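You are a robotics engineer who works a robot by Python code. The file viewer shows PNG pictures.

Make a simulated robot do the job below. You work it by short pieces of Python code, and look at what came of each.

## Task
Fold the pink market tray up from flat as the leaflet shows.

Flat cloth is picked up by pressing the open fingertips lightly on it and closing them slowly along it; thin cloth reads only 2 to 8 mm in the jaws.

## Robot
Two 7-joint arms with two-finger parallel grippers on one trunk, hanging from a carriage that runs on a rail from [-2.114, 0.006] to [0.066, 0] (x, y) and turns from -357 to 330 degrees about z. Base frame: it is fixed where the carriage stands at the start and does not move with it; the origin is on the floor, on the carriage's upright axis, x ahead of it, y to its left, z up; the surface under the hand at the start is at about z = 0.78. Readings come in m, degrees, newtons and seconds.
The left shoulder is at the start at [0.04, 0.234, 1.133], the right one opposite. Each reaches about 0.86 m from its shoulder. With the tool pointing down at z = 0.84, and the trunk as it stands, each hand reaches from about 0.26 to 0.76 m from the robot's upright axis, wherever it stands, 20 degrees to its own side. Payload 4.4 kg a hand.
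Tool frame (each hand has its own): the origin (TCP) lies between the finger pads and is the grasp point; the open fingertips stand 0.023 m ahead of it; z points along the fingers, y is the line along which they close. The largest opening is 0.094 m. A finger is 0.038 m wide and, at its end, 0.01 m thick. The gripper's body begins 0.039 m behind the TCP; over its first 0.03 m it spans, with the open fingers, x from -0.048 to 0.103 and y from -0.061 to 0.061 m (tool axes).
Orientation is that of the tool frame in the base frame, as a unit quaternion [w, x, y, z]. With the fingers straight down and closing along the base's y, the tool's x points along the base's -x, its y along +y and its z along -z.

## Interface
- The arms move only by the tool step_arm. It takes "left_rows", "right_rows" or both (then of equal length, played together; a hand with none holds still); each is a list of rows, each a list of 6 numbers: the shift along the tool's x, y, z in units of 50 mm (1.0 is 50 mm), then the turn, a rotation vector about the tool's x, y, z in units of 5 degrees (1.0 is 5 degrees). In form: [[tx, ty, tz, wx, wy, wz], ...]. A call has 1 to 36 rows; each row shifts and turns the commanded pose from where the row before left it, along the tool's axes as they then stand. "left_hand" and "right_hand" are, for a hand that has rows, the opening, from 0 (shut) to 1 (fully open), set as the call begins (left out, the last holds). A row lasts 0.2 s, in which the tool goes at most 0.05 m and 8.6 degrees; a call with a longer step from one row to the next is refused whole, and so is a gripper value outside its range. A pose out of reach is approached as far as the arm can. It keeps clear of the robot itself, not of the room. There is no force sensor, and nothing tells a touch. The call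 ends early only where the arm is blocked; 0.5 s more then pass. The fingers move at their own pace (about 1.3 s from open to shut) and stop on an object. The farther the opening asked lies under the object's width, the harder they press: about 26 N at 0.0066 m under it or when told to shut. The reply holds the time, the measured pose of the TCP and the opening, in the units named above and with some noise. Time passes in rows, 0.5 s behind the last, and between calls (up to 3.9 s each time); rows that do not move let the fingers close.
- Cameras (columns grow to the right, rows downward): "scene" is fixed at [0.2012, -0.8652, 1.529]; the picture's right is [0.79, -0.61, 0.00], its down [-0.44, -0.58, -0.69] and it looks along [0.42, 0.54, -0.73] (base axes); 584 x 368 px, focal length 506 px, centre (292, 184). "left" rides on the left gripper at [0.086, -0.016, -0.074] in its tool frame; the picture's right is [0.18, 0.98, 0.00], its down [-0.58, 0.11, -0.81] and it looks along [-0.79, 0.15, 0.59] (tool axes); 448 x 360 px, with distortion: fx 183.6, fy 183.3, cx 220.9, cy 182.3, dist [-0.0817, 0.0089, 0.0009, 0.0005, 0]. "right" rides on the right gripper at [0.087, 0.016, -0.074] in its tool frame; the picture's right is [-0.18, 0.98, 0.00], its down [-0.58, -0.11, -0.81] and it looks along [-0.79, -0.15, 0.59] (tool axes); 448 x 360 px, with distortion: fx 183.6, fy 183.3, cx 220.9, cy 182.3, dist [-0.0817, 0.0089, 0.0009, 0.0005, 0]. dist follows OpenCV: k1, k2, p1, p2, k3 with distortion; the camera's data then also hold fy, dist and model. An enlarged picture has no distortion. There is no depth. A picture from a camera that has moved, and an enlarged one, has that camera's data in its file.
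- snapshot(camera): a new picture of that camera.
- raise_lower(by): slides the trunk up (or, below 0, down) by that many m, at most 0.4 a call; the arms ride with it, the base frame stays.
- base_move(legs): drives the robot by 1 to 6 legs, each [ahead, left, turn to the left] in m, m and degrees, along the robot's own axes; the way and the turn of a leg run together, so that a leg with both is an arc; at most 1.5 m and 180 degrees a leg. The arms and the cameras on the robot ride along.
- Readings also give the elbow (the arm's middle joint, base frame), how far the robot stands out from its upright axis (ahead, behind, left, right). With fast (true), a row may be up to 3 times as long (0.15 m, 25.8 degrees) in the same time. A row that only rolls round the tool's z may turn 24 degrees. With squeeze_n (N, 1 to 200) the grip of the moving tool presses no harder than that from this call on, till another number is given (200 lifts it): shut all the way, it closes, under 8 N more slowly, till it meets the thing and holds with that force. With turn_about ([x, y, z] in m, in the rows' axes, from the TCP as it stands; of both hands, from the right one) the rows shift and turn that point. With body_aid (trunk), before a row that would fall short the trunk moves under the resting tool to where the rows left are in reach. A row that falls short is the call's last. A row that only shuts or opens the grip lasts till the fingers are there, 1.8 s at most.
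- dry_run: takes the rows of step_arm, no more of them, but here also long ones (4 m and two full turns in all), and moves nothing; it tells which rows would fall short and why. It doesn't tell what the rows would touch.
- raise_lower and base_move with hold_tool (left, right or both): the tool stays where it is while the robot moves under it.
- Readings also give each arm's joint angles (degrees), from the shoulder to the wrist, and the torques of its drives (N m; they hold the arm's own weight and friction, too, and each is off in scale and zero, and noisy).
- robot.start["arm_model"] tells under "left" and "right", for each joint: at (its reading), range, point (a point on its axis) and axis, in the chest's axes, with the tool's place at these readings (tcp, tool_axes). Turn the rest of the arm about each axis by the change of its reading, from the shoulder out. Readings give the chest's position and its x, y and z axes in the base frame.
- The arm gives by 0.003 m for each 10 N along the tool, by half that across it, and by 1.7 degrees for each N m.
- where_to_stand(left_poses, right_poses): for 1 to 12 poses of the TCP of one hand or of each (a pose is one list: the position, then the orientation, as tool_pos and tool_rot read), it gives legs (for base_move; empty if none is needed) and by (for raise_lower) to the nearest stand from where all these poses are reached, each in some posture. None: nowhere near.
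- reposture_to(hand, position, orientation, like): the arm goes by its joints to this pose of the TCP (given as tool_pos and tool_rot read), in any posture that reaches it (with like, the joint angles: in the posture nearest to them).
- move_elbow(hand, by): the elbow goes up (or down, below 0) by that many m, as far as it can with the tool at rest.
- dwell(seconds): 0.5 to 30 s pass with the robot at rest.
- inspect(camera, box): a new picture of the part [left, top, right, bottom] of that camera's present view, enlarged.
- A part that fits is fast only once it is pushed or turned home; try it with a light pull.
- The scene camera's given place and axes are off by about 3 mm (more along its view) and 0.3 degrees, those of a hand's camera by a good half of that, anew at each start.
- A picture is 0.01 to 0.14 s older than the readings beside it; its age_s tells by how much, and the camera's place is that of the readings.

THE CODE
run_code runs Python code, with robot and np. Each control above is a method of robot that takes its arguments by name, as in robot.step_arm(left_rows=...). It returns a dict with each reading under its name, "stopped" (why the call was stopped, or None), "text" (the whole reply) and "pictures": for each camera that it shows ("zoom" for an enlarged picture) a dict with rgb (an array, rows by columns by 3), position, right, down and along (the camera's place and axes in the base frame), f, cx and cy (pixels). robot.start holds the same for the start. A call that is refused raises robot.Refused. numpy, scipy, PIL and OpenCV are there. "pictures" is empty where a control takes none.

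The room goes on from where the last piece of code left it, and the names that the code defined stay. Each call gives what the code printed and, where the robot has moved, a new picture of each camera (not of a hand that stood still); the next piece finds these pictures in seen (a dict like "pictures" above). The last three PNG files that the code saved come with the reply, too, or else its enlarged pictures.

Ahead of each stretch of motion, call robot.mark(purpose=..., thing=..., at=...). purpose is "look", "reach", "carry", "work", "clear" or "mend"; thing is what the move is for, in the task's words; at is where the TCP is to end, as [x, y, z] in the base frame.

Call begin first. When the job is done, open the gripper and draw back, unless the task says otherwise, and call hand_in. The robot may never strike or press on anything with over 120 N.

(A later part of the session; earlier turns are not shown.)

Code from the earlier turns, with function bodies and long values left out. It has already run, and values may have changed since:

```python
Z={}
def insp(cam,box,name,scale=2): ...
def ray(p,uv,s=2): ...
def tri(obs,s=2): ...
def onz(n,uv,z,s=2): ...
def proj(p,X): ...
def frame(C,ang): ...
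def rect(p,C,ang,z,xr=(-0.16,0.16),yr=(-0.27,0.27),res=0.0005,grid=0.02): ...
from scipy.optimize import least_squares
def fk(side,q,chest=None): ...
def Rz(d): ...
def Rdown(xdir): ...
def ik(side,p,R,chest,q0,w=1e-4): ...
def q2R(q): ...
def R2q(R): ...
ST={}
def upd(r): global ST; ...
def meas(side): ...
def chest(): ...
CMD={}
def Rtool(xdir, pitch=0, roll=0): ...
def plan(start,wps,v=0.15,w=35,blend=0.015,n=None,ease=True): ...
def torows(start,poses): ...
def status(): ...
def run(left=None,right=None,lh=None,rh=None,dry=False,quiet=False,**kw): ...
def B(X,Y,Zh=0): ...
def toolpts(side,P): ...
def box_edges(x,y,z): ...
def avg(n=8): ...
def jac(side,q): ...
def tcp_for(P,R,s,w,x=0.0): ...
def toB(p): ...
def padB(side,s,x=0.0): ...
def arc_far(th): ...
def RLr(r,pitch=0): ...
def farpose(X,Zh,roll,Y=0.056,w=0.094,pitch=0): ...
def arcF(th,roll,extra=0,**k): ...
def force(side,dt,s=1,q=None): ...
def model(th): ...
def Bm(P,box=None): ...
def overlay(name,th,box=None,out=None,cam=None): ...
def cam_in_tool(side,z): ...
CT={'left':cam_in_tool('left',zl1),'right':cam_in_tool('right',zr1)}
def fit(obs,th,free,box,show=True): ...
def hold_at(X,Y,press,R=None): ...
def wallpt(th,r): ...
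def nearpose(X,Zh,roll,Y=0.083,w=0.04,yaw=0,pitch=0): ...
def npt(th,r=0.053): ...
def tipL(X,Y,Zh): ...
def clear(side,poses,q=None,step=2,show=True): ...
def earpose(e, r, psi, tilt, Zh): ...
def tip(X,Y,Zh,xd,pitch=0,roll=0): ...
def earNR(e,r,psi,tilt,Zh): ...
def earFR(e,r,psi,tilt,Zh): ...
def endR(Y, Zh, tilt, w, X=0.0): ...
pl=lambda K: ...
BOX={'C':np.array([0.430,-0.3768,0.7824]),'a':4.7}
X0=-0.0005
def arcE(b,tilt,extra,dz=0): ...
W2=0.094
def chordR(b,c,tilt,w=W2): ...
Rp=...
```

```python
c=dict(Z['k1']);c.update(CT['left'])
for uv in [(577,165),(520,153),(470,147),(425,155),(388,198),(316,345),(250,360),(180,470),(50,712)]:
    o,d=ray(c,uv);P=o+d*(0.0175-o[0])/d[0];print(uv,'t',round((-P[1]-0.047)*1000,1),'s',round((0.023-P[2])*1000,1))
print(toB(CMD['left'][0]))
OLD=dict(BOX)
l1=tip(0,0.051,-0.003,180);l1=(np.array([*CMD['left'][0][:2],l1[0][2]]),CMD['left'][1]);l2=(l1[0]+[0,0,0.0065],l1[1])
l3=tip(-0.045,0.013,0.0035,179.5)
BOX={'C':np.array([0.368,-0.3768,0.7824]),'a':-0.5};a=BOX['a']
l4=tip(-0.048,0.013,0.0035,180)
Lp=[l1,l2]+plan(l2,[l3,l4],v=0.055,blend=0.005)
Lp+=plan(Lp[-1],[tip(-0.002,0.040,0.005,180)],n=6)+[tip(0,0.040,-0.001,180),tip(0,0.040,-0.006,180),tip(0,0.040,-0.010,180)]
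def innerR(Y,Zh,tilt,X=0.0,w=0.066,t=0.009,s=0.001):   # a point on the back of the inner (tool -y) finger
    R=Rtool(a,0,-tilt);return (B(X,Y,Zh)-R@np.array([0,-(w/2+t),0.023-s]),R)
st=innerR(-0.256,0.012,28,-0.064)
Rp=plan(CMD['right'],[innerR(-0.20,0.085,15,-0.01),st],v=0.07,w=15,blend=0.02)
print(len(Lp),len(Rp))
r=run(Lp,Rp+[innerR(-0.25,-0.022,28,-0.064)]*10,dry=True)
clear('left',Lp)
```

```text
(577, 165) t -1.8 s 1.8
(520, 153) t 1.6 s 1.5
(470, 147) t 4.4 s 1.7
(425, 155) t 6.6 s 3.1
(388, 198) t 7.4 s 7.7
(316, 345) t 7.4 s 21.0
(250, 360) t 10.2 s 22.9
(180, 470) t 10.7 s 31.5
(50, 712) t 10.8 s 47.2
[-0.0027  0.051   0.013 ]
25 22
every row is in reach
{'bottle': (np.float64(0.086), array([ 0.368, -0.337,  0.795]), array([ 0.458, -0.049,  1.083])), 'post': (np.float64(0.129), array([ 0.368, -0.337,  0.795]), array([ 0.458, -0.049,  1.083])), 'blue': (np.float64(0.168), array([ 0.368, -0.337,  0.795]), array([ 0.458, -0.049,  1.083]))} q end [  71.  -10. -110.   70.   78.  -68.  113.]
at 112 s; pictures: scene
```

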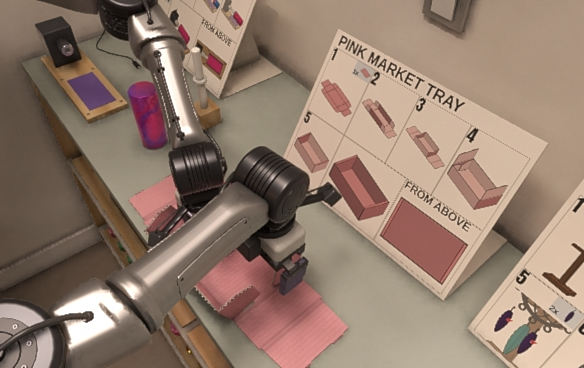

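```python
robot.mark(purpose='mend',thing='pink market tray',at=[float(x) for x in Lp[-1][0]])
r=run(Lp,Rp,rh=0.066/0.094)
s=insp('right',[0,0,330,240],'w1')
s=insp('scene',[90,140,370,368],'w2')
s=insp('left',[0,0,448,230],'w3')
```

```text
STOPPED stopped in row 23 (right hand): the arm was blocked; the commanded pose is now the measured one time: 117.1
left_tool_pos: [0.3614, -0.3379, 0.8086]
left_tool_rot: [0.001, 0.009, 1.0, 0.0]
left_gripper_width: 0.0801
left_joint angles: [76.6, -11.0, -114.8, 73.3, 82.8, -65.4, 115.0]
left_joint torques: [18.55, -2.07, 9.12, 1.06, 0.09, -0.02, -0.07]
left_elbow: [0.4619, -0.0584, 1.1102]
right_tool_pos: [0.3111, -0.6749, 0.8193]
right_tool_rot: [-0.247, 0.969, 0.012, 0.02]
right_gripper_width: 0.0599
right_joint angles: [52.9, 49.4, -61.5, 48.7, -81.8, 88.5, -36.8]
right_joint torques: [17.78, 9.66, 5.48, 1.11, 0.43, 0.38, -0.18]
right_elbow: [0.0557, -0.5673, 1.0575]
left joints allow a turn about the tool's z of: [280.0, -60.0]
right joints allow a turn about the tool's z of: [210.0, -130.0]
trunk travel left (down, up): [-0.426, 0.344]
robot x, y, heading: [0.0581, -0.0006, -27.0]
stands out: [0.663, 0.094, 0.302, 0.609]
chest position: [0.0526, 0.0002, 1.2065]
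chest axes: [[0.8894, -0.4571, 0.0001], [0.4571, 0.8894, 0.0], [-0.0001, 0.0001, 1.0]]
stopped in row 23 (right hand): the arm was blocked; the commanded pose is now the measured one
left p [ 0.3614 -0.3379  0.8086] err mm [-6.9 -1.1 13.2] rot err [-0.   -0.11 -0.53] w 0.0801 elbow [0.4619, -0.0584, 1.1102]
   q [76.6, -11.0, -114.8, 73.3, 82.8, -65.4, 115.0] tq [18.55, -2.07, 9.12, 1.06, 0.09, -0.02, -0.07]
right p [ 0.3111 -0.6749  0.8193] err mm [ 9.7  4.7 25.2] rot err [ 0.59 -2.56  1.28] w 0.0599 elbow [0.0557, -0.5673, 1.0575]
   q [52.9, 49.4, -61.5, 48.7, -81.8, 88.5, -36.8] tq [17.78, 9.66, 5.48, 1.11, 0.43, 0.38, -0.18]
t 117.1 chest z 1.2065 stopped stopped in row 23 (right hand): the arm was blocked; the commanded pose is now the measured one
at 117 s; pictures: scene, right, left, w1.png, w2.png, w3.png
```

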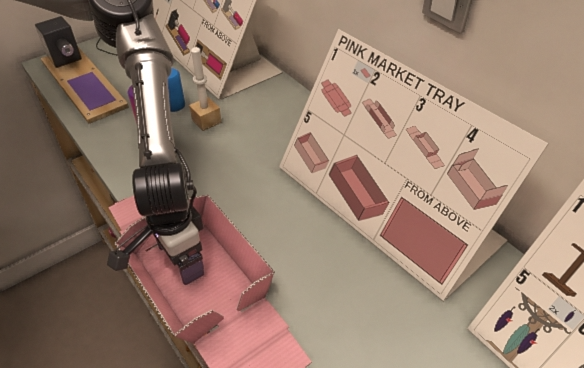

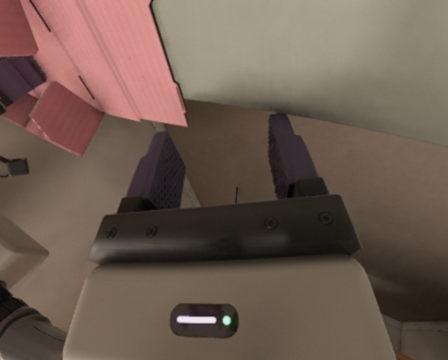

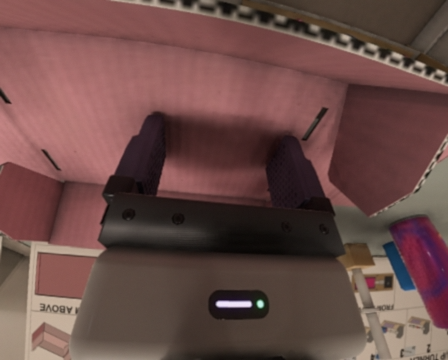

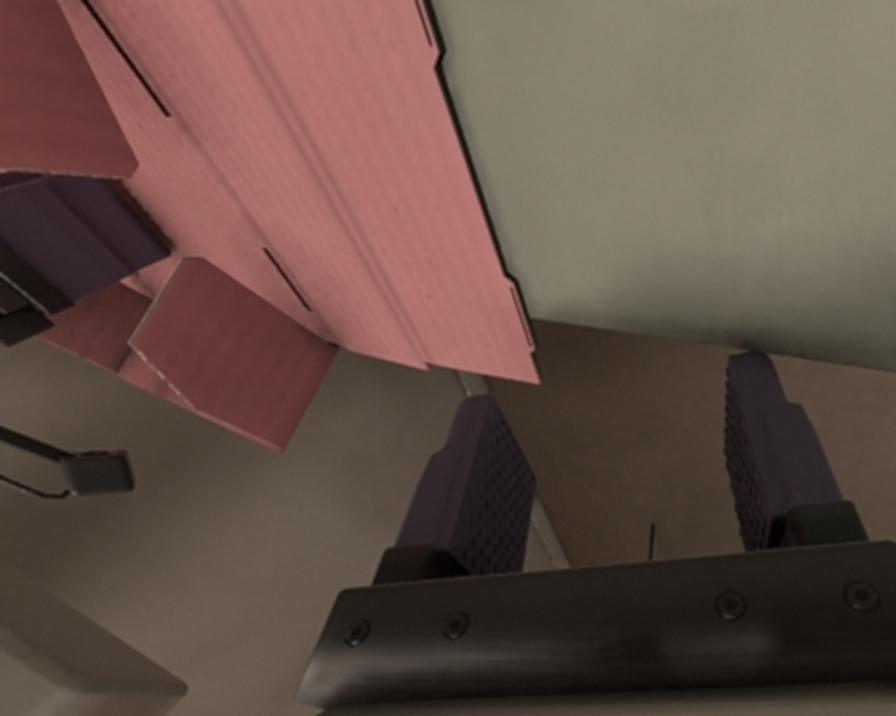

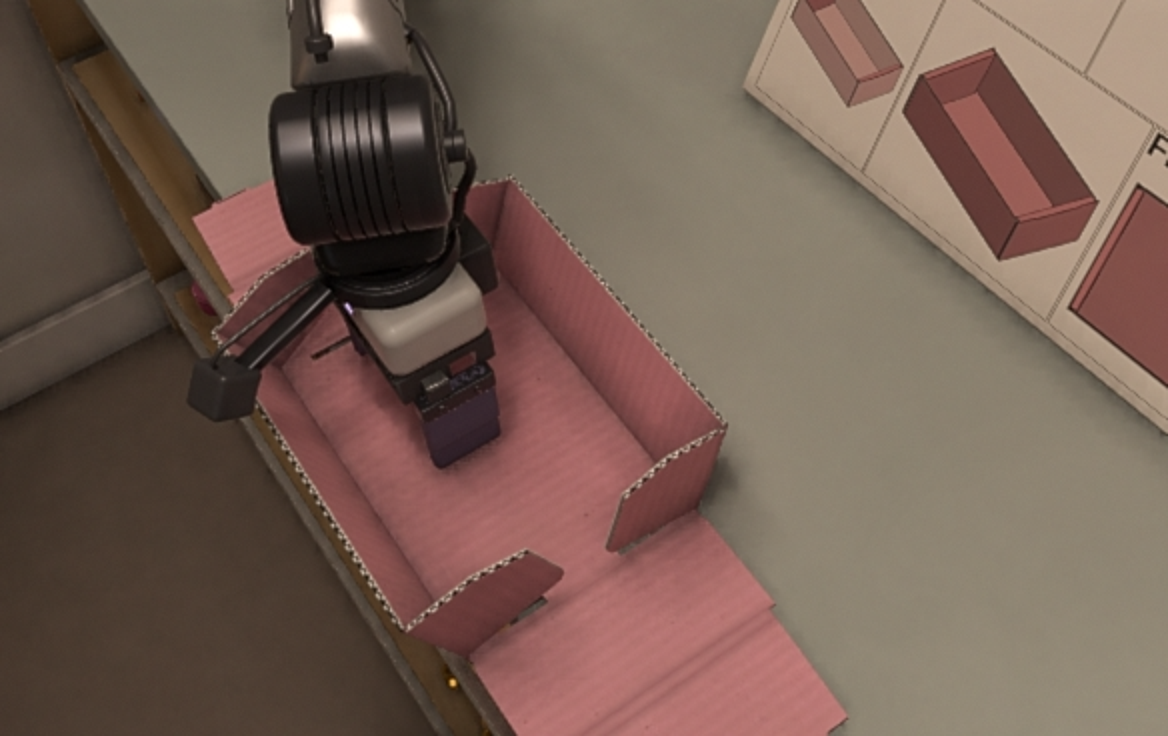

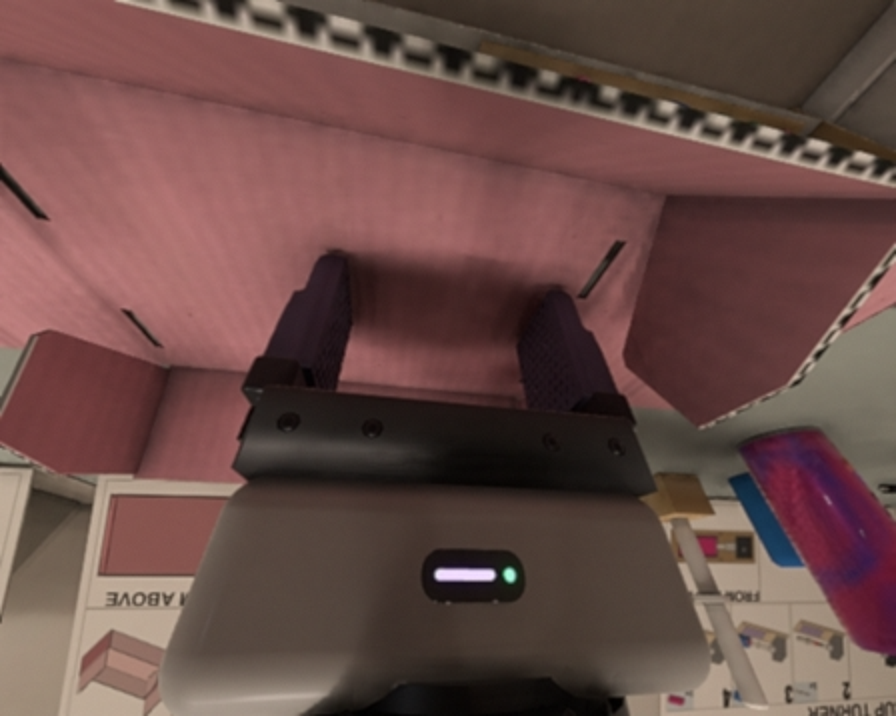

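```python
for s_ in ('left','right'):
    p,R=meas(s_);CMD[s_]=(p.copy(),R.copy())
th0={'F':70,'FR':82,'N':67,'NL':80,'FL':80,'NR':84}
t,bs=fit([('w2','IL',2,(192,218)),('w2','IR',1,(847,719)),('w2','ER',1,(775,605)),('w2','F',1,(511,177)),('w2','F',2,(725,426)),('w2','slotNL',2,(314,359)),('w2','slotNR',3,(547,601)),('w2','N',1,(213,334)),('w2','N',2,(403,630)),('w2','NR',3,(526,551)),('w2','FR',3,(622,494)),('w2','ER',3,(470,657))],th0,['x','y','a','F','N','NR','FR'],{'C':np.array([0.368,-0.377,0.782]),'a':0})
t3,br=fit([('w1','IR',2,(540,382)),('w1','ER',2,(428,369)),('w1','slotFR',3,(170,115)),('w1','slotNR',3,(267,248)),('w1','slotNR',2,(312,311)),('w1','tabR1',0,(436,68)),('w1','tabR-1',0,(504,274))],t,['x','y','a'],{'C':np.array([0.368,-0.377,0.7833]),'a':0})
print('table edge',[onz('w1',p,0.7818) for p in [(532,319),(700,341),(890,370)]])
p,R=meas('right');print('outer tip',p+R@np.array([0.019,0.035,0.023]),'inner',p+R@np.array([0.019,-0.039,0.023]))
```

```text
{'F': np.float64(69.6), 'FR': np.float64(85.9), 'N': np.float64(65.7), 'NL': 80, 'FL': 80, 'NR': np.float64(86.0)} {'C': array([ 0.3689, -0.3797,  0.782 ]), 'a': np.float64(-0.6112201360248116)} res [ 1.1  1.1  2.3 -1.   0.1 -1.2  0.6 -2.7  2.1 -1.2 -1.8 -3.7  1.   1.3 -2.2 -3.3 -2.2  0.7  1.5 -0.9 -1.7  1.6 -0.7  6.2]
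{'F': np.float64(69.6), 'FR': np.float64(85.9), 'N': np.float64(65.7), 'NL': 80, 'FL': 80, 'NR': np.float64(86.0)} {'C': array([ 0.3689, -0.3826,  0.7833]), 'a': np.float64(-0.4312082083356127)} res [ 2.9  4.1  0.1  2.8 -5.2  1.4 -3.2  3.1 -2.7  2.  -0.8 -2.4  1.8  1.8]
table edge [array([ 0.3317, -0.6272,  0.7818]), array([ 0.3322, -0.6847,  0.7818]), array([ 0.3316, -0.7298,  0.7818])]
outer tip [ 0.332  -0.6944  0.7832] inner [ 0.3295 -0.6294  0.8186]
at 117 s; pictures: none, as the robot has not moved
```

```python
BOX={'C':np.array([0.3689,-0.3803,0.7824]),'a':-0.5};a=BOX['a']
XE=-0.0622
def backR(b,c,tilt,X=XE,s=0.012):
    t=np.radians(b);return innerR(-0.1085-c*np.cos(t),-0.0015+c*np.sin(t),tilt,X,t=0.0098,s=s)
Lp=[tip(-0.002,0.043,0.002,180),tip(0,0.043,-0.002,180),tip(0,0.043,-0.007,180),tip(0,0.043,-0.010,180)]
c0=CMD['right'];r1=(c0[0]+[-0.005,0,0.003],c0[1]);r2=(c0[0]+[-0.010,0,0.003],c0[1])
Rp=[r1,r2]+plan(r2,[innerR(-0.257,0.012,25,XE-0.001),backR(-1.5,0.140,25),backR(-1.0,0.1345,25)],v=0.035,blend=0.003,ease=False)
n0=len(Rp)
Rp+=[backR(*x) for x in [(0.5,0.132,25),(3,0.130,25),(6.5,0.129,25),(10.5,0.128,25),(15,0.1275,25),(20,0.127,25),(25,0.127,25),(30,0.127,25),(33.5,0.127,25),(35,0.127,25)]]
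def lowest(p,R,w):
    P=np.array([[0.019,w/2+0.01,0.023],[0.019,w/2,0.023],[0.019,-w/2-0.01,0.023],[0.019,-w/2,0.023],[0.021,w/2+0.016,-0.025],[0.027,0.042,-0.039],[0.1,0.03,-0.056]])@R.T+p
    return np.min(np.maximum(0.330-P[:,0],P[:,2]-0.7808))
print(np.round([lowest(*x,0.066)*1000 for x in Rp],1))
r=run(Lp,Rp,dry=True)
if 'every row is in reach' in r['text']:
    robot.mark(purpose='work',thing='right end wall of the pink market tray',at=[float(x) for x in Rp[-1][0]])
    r=run(Lp,Rp)
    s=insp('right',[0,0,330,240],'w1')
    s=insp('scene',[90,140,370,368],'w2')
```

```text
[ 2.7  7.7  7.8  8.   8.1  8.1  7.5  7.1  5.8  5.6  5.4  5.3  5.3  5.2  6.3  6.9  6.9  6.8  6.9 16.5 23.1 25.8]
every row is in reach
left p [ 0.3693 -0.3365  0.8059] err mm [ 0.   0.8 10.5] rot err [0.   0.   0.27] w 0.0801 elbow [0.4669, -0.0529, 1.111]
   q [75.9, -10.6, -114.6, 72.0, 82.8, -65.2, 114.0] tq [10.98, -0.8, 2.73, -1.82, -1.07, 0.95, -0.21]
right p [ 0.3054 -0.6366  0.846 ] err mm [ 0.9 -0.9  0.4] rot err [-0.29  0.5  -0.68] w 0.0554 elbow [0.0151, -0.5746, 1.0727]
   q [50.8, 56.4, -62.2, 68.4, -83.6, 85.6, -20.7] tq [15.97, 9.77, 7.09, 2.09, 0.73, 0.3, -0.21]
t 121.9 chest z 1.2076 stopped None
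at 122 s; pictures: scene, right, left, w1.png, w2.png
```

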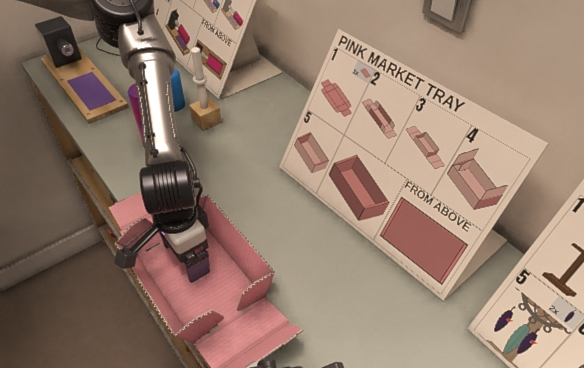

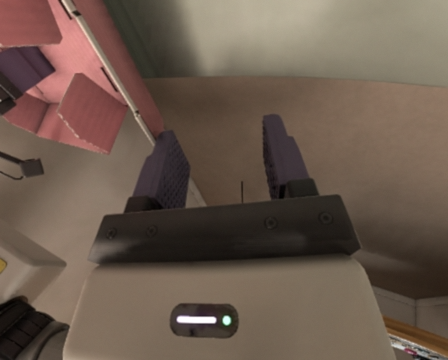

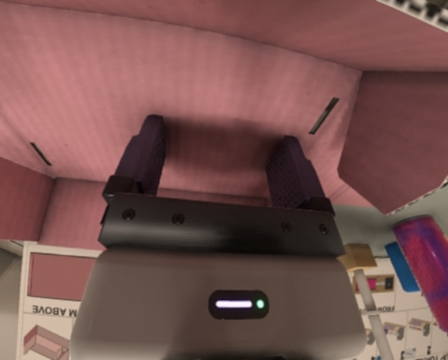

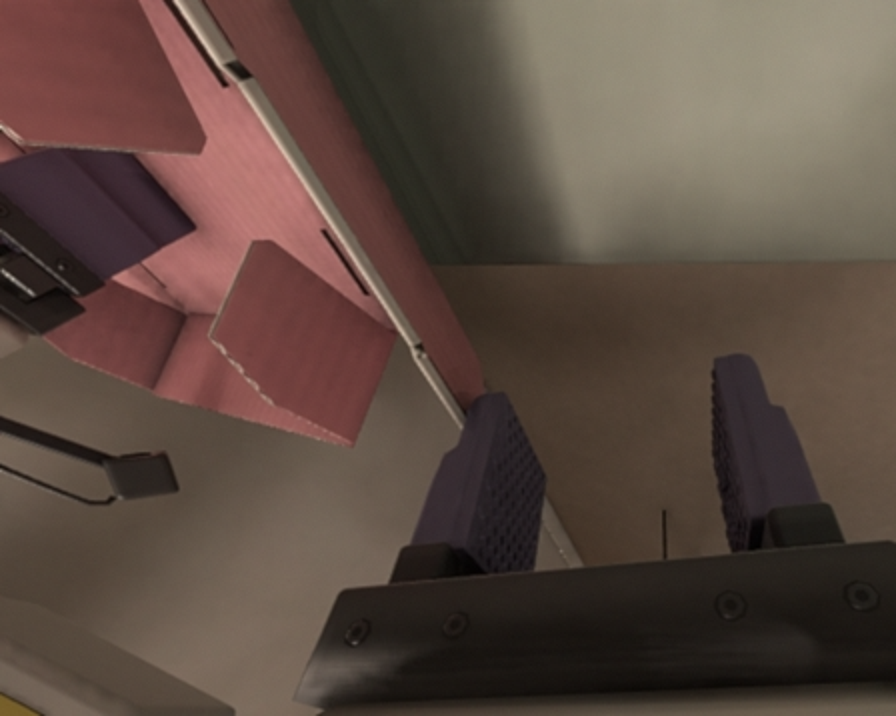

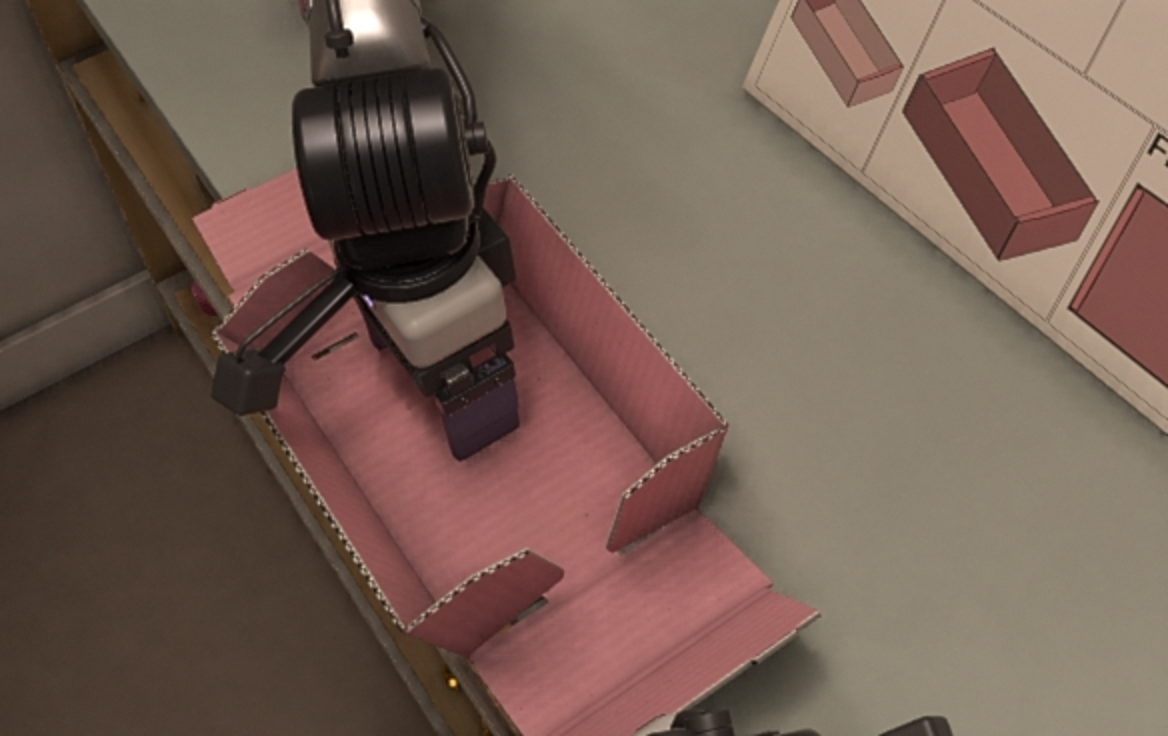

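```python
th0=dict(t);th0.update({'ER':20,'MR':10,'IR':10})
def fit2(obs,th,free,box,tie=()):
    def unpack(x):
        t=dict(th)
        for k,v in zip(free,x): t[k]=th.get(k,0)+v
        for a_,b_ in tie: t[a_]=t[b_]
        return t
    def f(x):
        M=model(unpack(x))
        return np.concatenate([proj(Z[n],Bm(M[k][i],box))[0]*2-np.array(uv) for n,k,i,uv in obs])
    s=least_squares(f,np.zeros(len(free)));t=unpack(s.x);print({k:round(float(v),1) for k,v in t.items()},s.fun.round(1));return t
t=fit2([('w2','IR',1,(820,614)),('w2','ER',1,(772,585)),('w2','tabR1',0,(753,664))],th0,['ER','MR'],bs,tie=[('IR','MR')])
print(model(t)['IR'][1]*1000)
p,R=meas('right');w=ST['right_gripper_width']
for s_ in (0,0.01,0.02): print(toB(p+R@np.array([0,-(w/2+0.0098),0.023-s_]))*1000)
overlay('w1',t,br);overlay('w2',t,bs)
```

```text
{'F': 69.6, 'FR': 85.9, 'N': 65.7, 'NL': 80.0, 'FL': 80.0, 'NR': 86.0, 'ER': 15.0, 'MR': 16.7, 'IR': 16.7} [ 0.8  0.6  0.3 -0.6 -2.9  0.4]
[  61.5    -216.8235   65.0233]
[ -60.786  -213.1665   58.378 ]
[ -60.7575 -217.3465   67.4624]
[ -60.729  -221.5266   76.5468]
at 122 s; pictures: w1o.png, w2o.png
```

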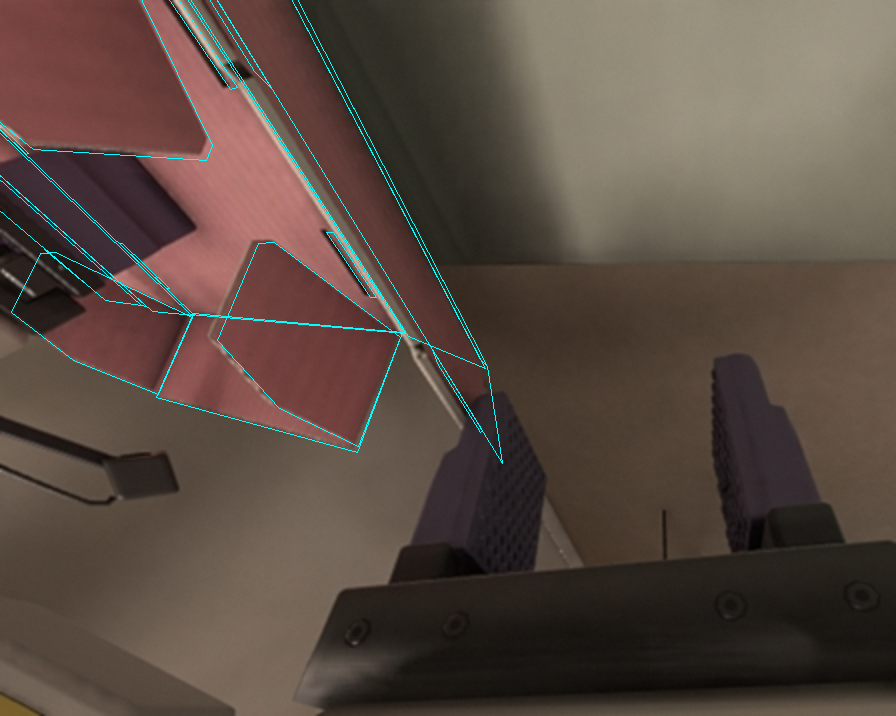

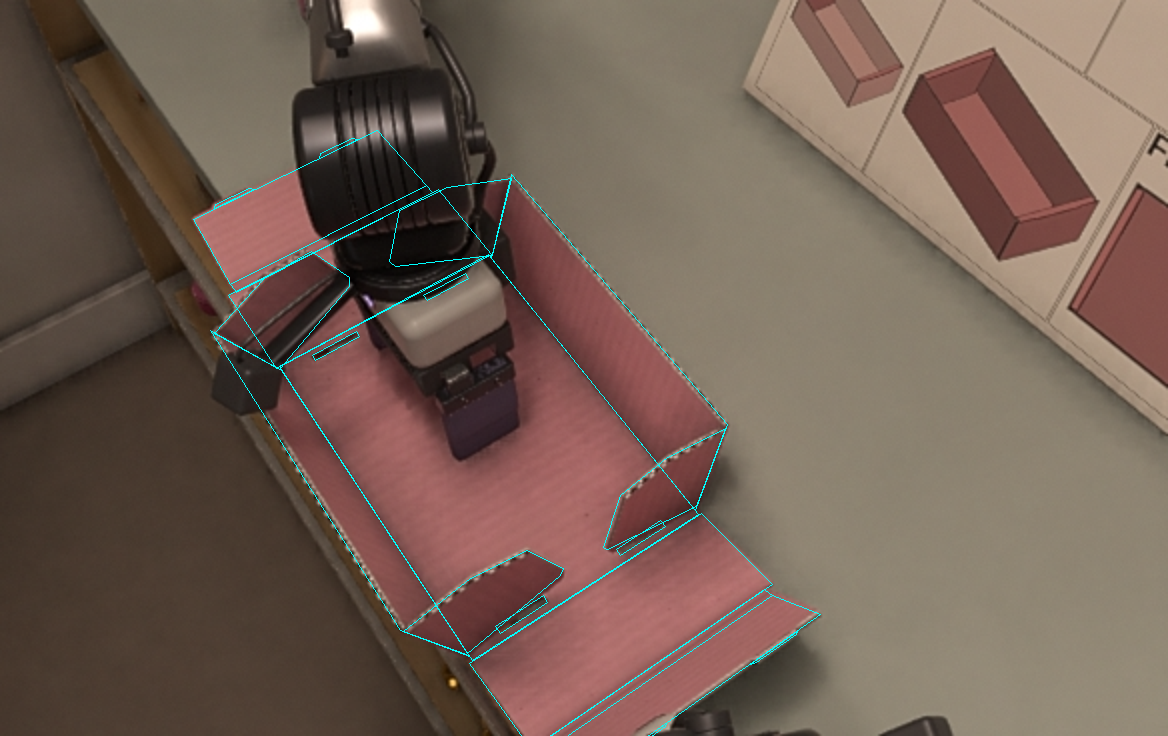

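```python
def chainpt(tb,k,r):
    e=lambda d:np.array([-np.cos(np.radians(d)),np.sin(np.radians(d))])   # (u inward, z)
    P=0.064*e(tb)+0.0075*e(tb+k/2)+(r-0.004)*e(tb+k)+0.0008*e(tb+k-90);return P[0],P[1]-0.00075
def pushR(tb,k,r,tilt,X,w=0.066):
    u,z=chainpt(tb,k,r);return innerR(-0.1085+u,z,tilt,X,w=w,t=0.009,s=0.001)
K=[pushR(30,35,0.053,25,XE),pushR(45,37,0.051,21,-0.050),pushR(60,40,0.049,15,-0.030),pushR(75,42,0.049,8,-0.012),pushR(86,45,0.049,3,0.0)]
Rp=[CMD['right']]+plan(CMD['right'],K,v=0.055,w=20,blend=0.006)
r=run(None,Rp,dry=True)
if 'every row is in reach' in r['text']:
    robot.mark(purpose='work',thing='right end wall of the pink market tray',at=[float(x) for x in Rp[-1][0]])
    r=run(None,Rp,rh=0.066/0.094)
    s=insp('right',[30,0,360,240],'w1')
    s=insp('scene',[130,200,330,368],'w2')
    s=insp('left',[0,0,260,260],'w3')
```

```text
every row is in reach
left p [ 0.3695 -0.3368  0.8059] err mm [ 0.2  0.5 10.5] rot err [0.   0.   0.27] w 0.0801 elbow [0.4624, -0.0573, 1.1068]
   q [75.9, -10.6, -114.6, 71.9, 82.8, -65.2, 114.0] tq [11.36, -0.37, 2.35, -0.89, -0.85, 0.84, -0.19]
right p [ 0.3698 -0.5071  0.9042] err mm [ 2.  -2.  -2.7] rot err [-0.13  0.71 -0.17] w 0.065 elbow [0.0479, -0.5742, 1.0839]
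   q [57.6, 52.2, -67.7, 98.9, -106.6, 88.8, 16.6] tq [17.44, 5.35, 8.13, 1.5, 0.05, -0.45, -0.02]
t 126.6 chest z 1.2077 stopped None
at 127 s; pictures: scene, right, w1.png, w2.png, w3.png
```

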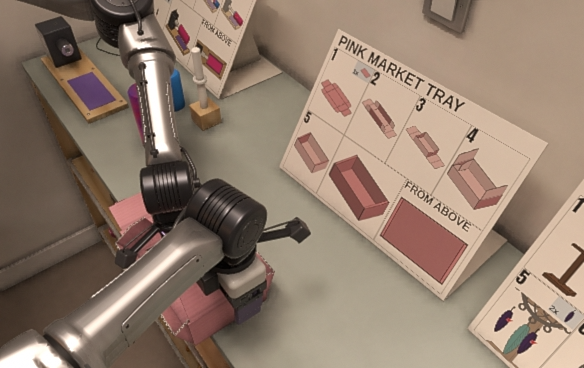

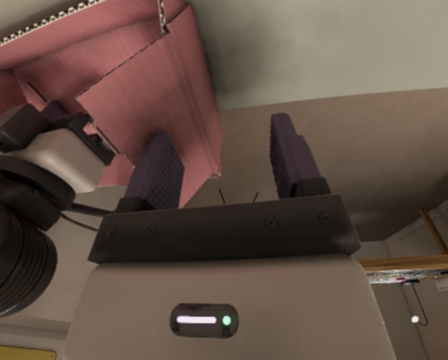

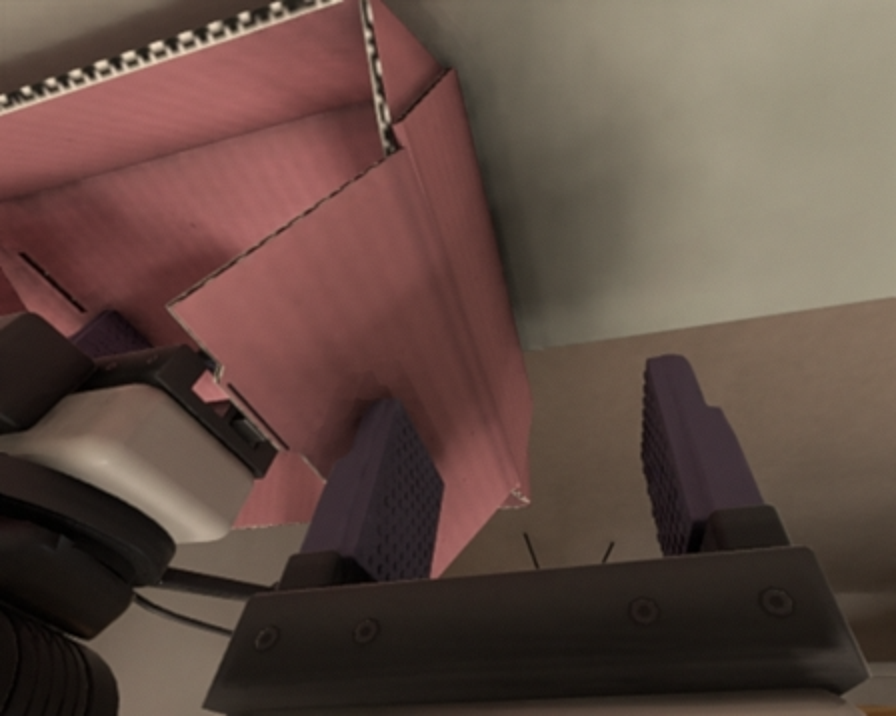

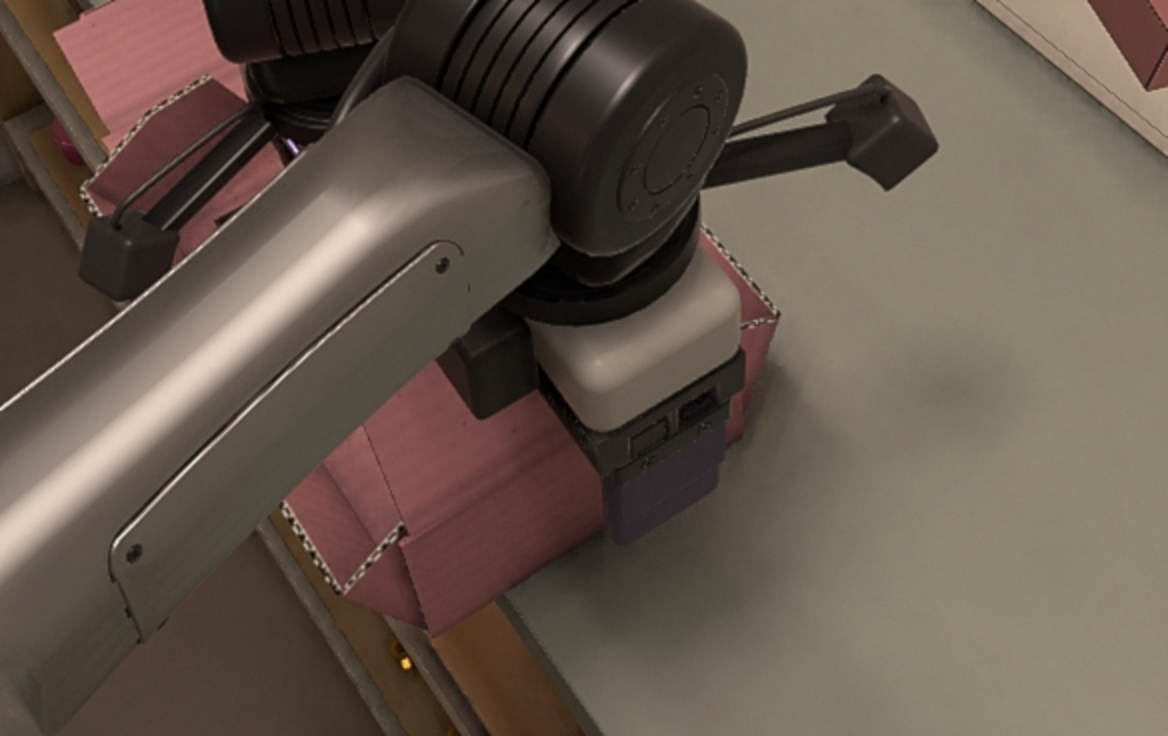

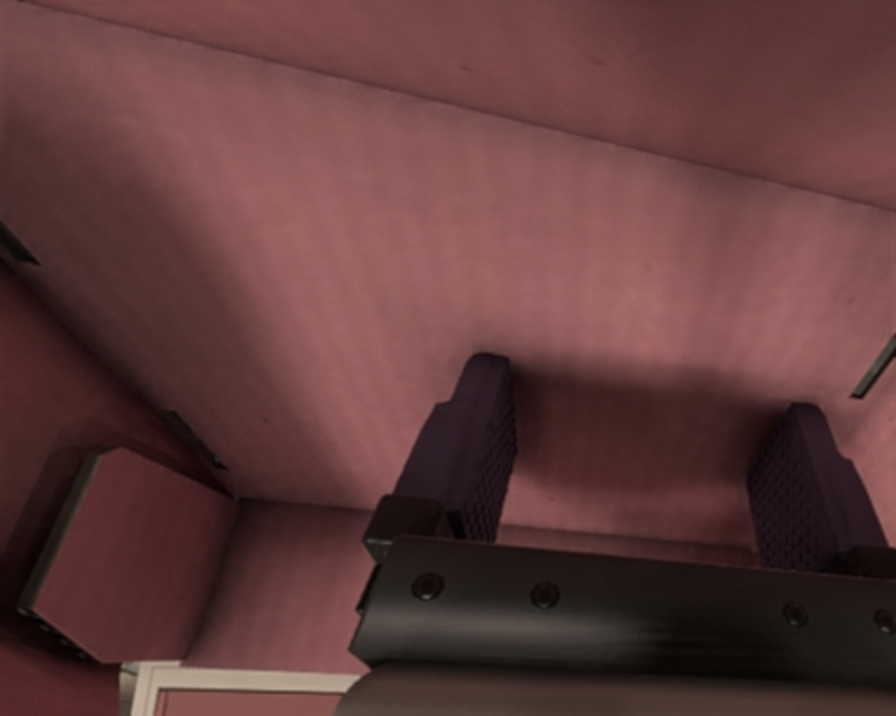

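```python
th0=dict(t);th0.update({'ER':90,'MR':20,'IR':20,'FR':92,'NR':92})
t=fit2([('w1','IR',1,(168,305)),('w1','ER',1,(395,124)),('w1','ER',0,(452,68)),('w1','MR',0,(402,145)),('w1','ER',2,(521,486))][:3]+[('w1','ER',2,(521,486))],th0,['ER','MR'],br,tie=[('IR','MR')])
t2=fit2([('w2','ER',2,(403,543)),('w2','N',2,(339,594)),('w2','F',2,(779,315))],t,['ER','N','F'],bs)
overlay('w1',t,br);overlay('w2',t,bs)
BLn={'C':np.array([0.3689,-0.3803,0.7795]),'a':-0.5}
overlay('w3',t,BLn)
```

```text
{'F': 69.6, 'FR': 92.0, 'N': 65.7, 'NL': 80.0, 'FL': 80.0, 'NR': 92.0, 'ER': 95.3, 'MR': 13.1, 'IR': 13.1} [-0.1  0.4  0.6 -4.4  6.1 -8.6 -2.9  1.3]
{'F': 69.5, 'FR': 92.0, 'N': 66.4, 'NL': 80.0, 'FL': 80.0, 'NR': 92.0, 'ER': 91.9, 'MR': 13.1, 'IR': 13.1} [-4.5  3.1 -2.1 -2.3 -0.5 -1.4]
at 127 s; pictures: w1o.png, w2o.png, w3o.png
```

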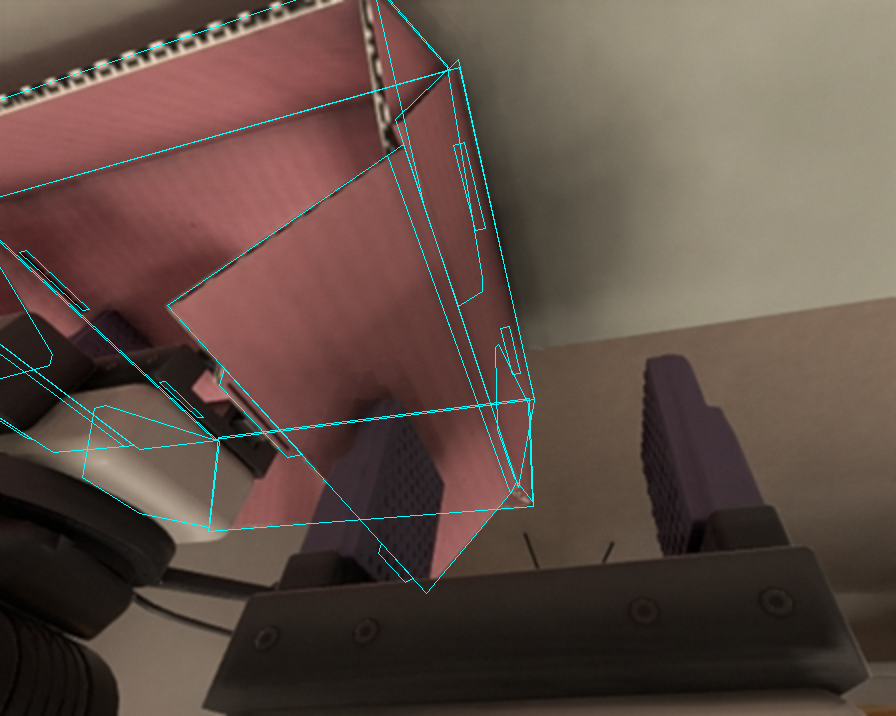

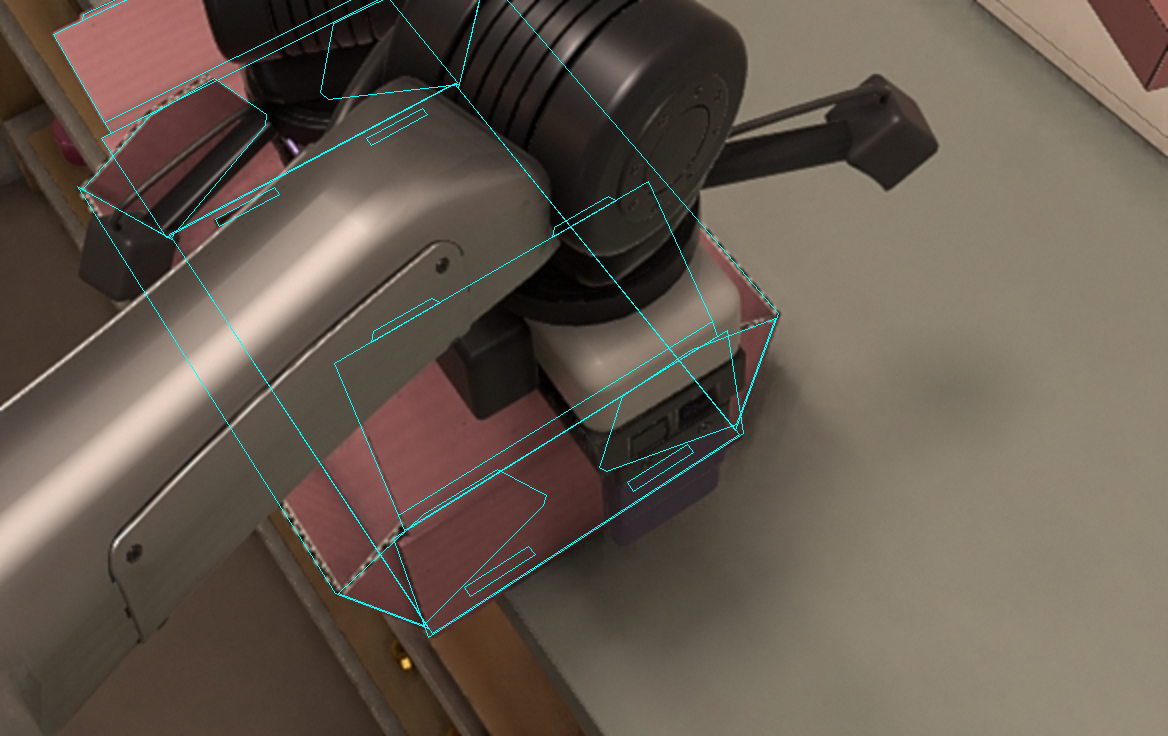

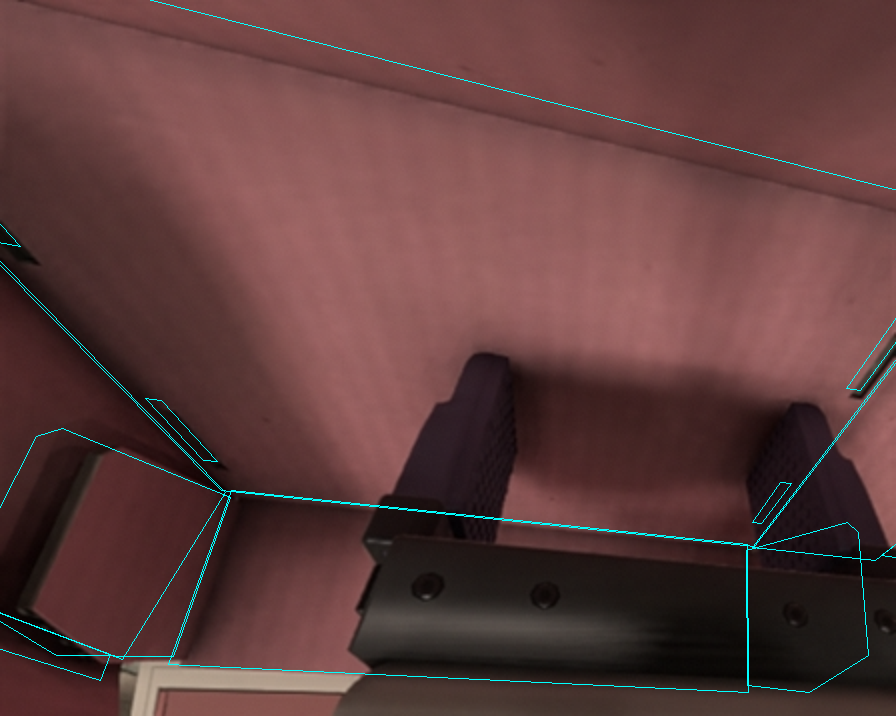

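```python
K=[pushR(92,46,0.045,2,0.0),pushR(91,65,0.045,1,0.0),pushR(90,84,0.045,0,0.0)]
Rp=plan(CMD['right'],K,v=0.04,w=20,blend=0.004)
robot.mark(purpose='work',thing='right inner wall of the pink market tray',at=[float(x) for x in Rp[-1][0]])
r=run(None,Rp)
s=insp('right',[30,0,360,240],'w1')
s=insp('scene',[130,200,330,368],'w2')
s=insp('left',[0,0,260,260],'w3')
```

```text
left p [ 0.3695 -0.3368  0.8059] err mm [ 0.2  0.5 10.5] rot err [0.   0.   0.27] w 0.0801 elbow [0.4633, -0.0542, 1.1099]
   q [75.9, -10.7, -114.6, 71.9, 82.8, -65.2, 114.0] tq [11.49, 0.04, 2.27, -1.02, -0.93, 0.74, -0.23]
right p [ 0.3707 -0.484   0.8783] err mm [ 2.7  1.1 -0. ] rot err [ 0.12  0.46 -0.19] w 0.0658 elbow [0.0551, -0.5708, 1.0706]
   q [55.6, 50.2, -69.8, 100.6, -111.8, 87.3, 20.7] tq [14.41, 7.06, 6.21, 0.89, -0.49, -0.14, -0.11]
t 128.2 chest z 1.2077 stopped None
at 128 s; pictures: scene, right, w1.png, w2.png, w3.png
```

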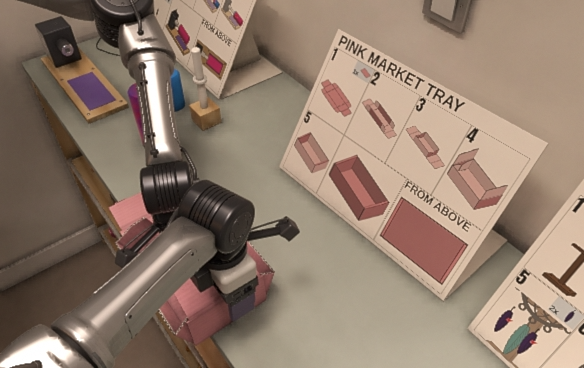

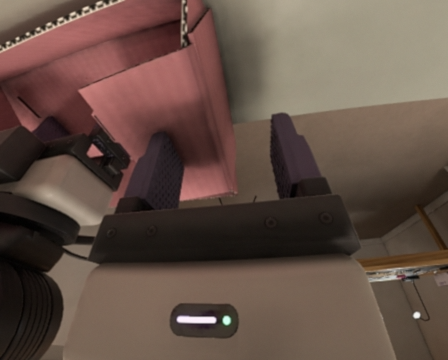

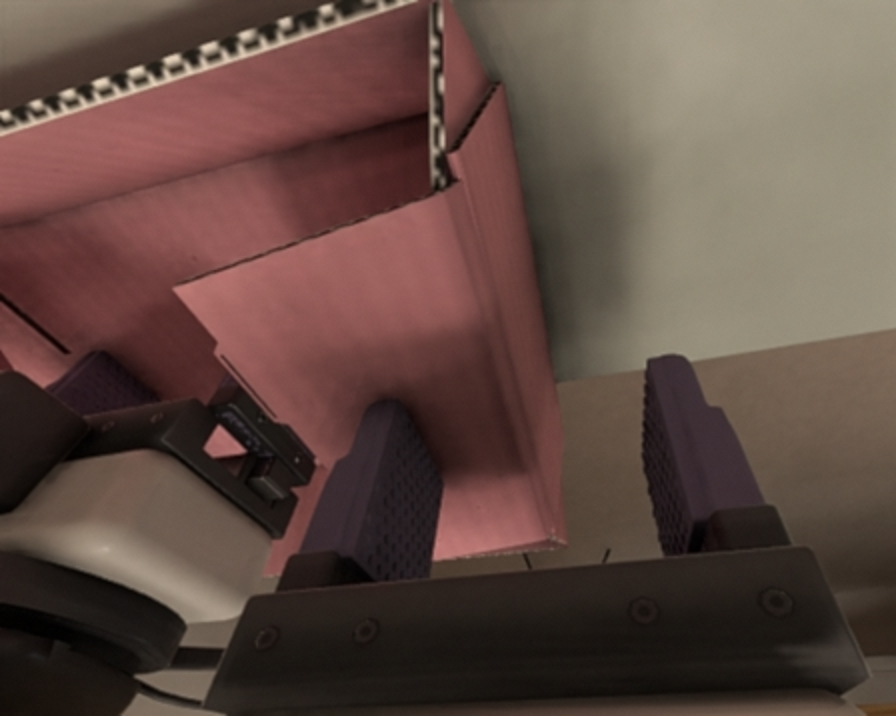

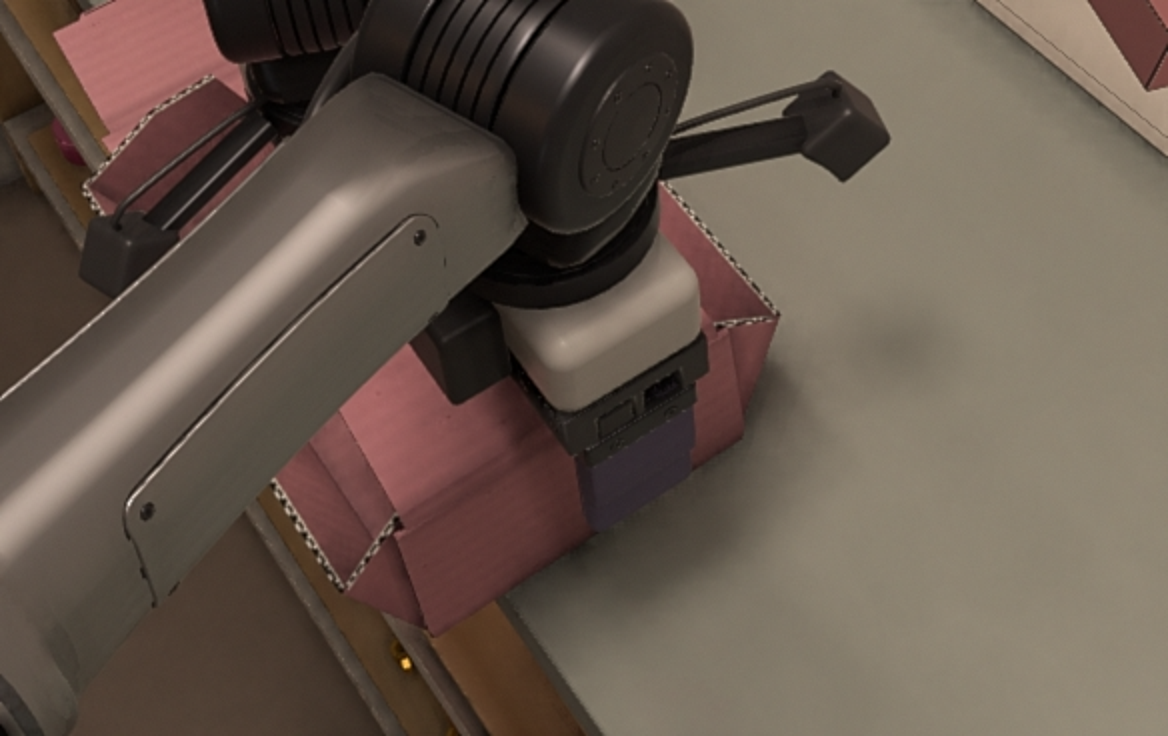

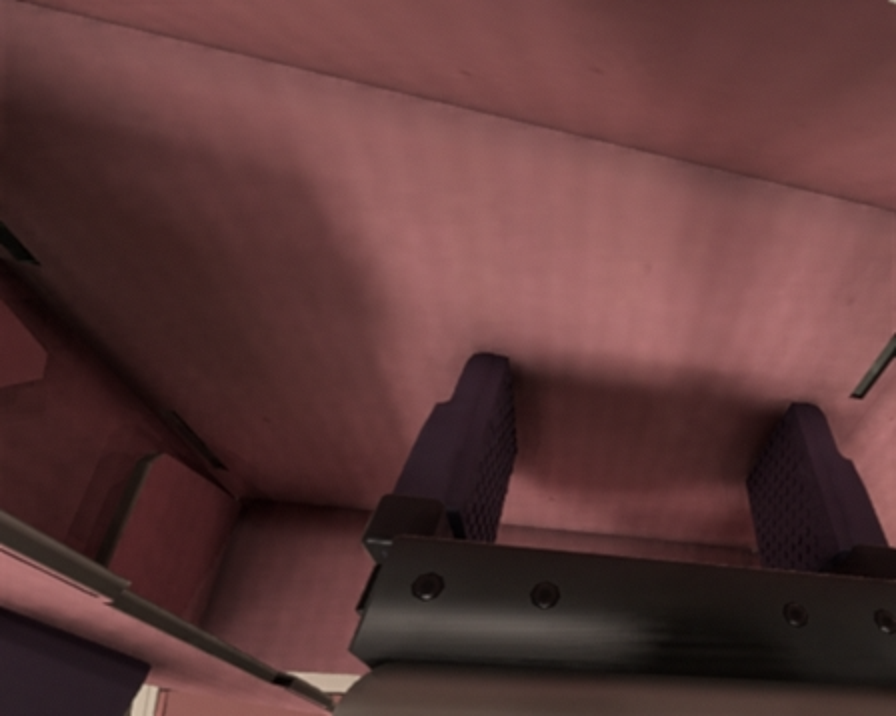

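```python
th0=dict(t);th0.update({'ER':92,'MR':35,'IR':45,'FR':105,'NR':105})
t=fit2([('w1','IR',1,(174,289)),('w1','ER',1,(449,153)),('w1','MR',0,(456,180)),('w1','ER',2,(553,540))],th0,['ER','MR','IR'],br)
t=fit2([('w2','NL',3,(210,76)),('w2','NL',2,(145,115)),('w2','N',1,(84,184)),('w2','N',2,(342,590)),('w2','F',2,(779,316))],t,['N','NL','F'],bs)
M=model(t);print(M['NL'][2]*1000,M['FL'][2]*1000)
c0=CMD['left'];l1=(c0[0]+[0,0,0.007],c0[1]);l2=(c0[0]+[0,0,0.016],c0[1])
Lp=[l1,l2]+plan(l2,[tip(0,0.048,0.060,135),tip(0,0.075,0.083,110),tip(0,0.111,0.080,90),tip(0,0.112,0.073,90)],v=0.07,w=38,blend=0.012)
clear('left',Lp)
r=run(Lp,dry=True)
if 'every row is in reach' in r['text']:
    robot.mark(purpose='reach',thing='left ears of the pink market tray',at=[float(x) for x in Lp[-1][0]])
    r=run(Lp,lh=0.092/0.094)
    s=insp('left',[60,30,400,230],'w3')
    s=insp('scene',[90,140,330,368],'w2')
```

```text
{'F': 69.6, 'FR': 105.0, 'N': 65.7, 'NL': 80.0, 'FL': 80.0, 'NR': 105.0, 'ER': 99.0, 'MR': 7.9, 'IR': 65.2} [ 0.  -0.   0.4  0.4  0.8  1.  -1.6 -7.7]
{'F': 69.6, 'FR': 105.0, 'N': 66.8, 'NL': 75.7, 'FL': 80.0, 'NR': 105.0, 'ER': 99.0, 'MR': 7.9, 'IR': 65.2} [ 0.7 -2.9  4.9 -3.7 -4.3  0.  -4.1  0.8 -0.8 -2.3]
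[-56.3341 114.255   67.0608] [ 52.484  111.5118  66.6751]
{'bottle': (np.float64(0.108), array([ 0.369, -0.337,  0.802]), array([ 0.461, -0.057,  1.105])), 'post': (np.float64(0.144), array([ 0.369, -0.337,  0.802]), array([ 0.461, -0.057,  1.105])), 'blue': (np.float64(0.188), array([ 0.369, -0.337,  0.802]), array([ 0.461, -0.057,  1.105]))} q end [  89.   -1. -116.   96.   86.  -64.   35.]
every row is in reach
left p [ 0.3722 -0.2657  0.8804] err mm [2.3 2.6 2. ] rot err [-0.16  0.    0.18] w 0.092 elbow [0.5181, -0.0055, 1.1796]
   q [87.6, 0.0, -114.7, 96.4, 84.4, -65.7, 34.9] tq [18.53, 0.02, 9.27, 0.98, 0.02, -0.03, -0.08]
right p [ 0.3703 -0.4849  0.8769] err mm [ 2.3  0.2 -1.4] rot err [ 0.    0.34 -0.3 ] w 0.0655 elbow [0.0562, -0.5699, 1.0685]
   q [55.6, 50.2, -69.8, 100.6, -112.0, 87.3, 20.8] tq [15.34, 6.73, 6.66, 1.38, -0.22, 0.13, -0.17]
t 132.1 chest z 1.2081 stopped None
at 132 s; pictures: scene, left, w3.png, w2.png
```

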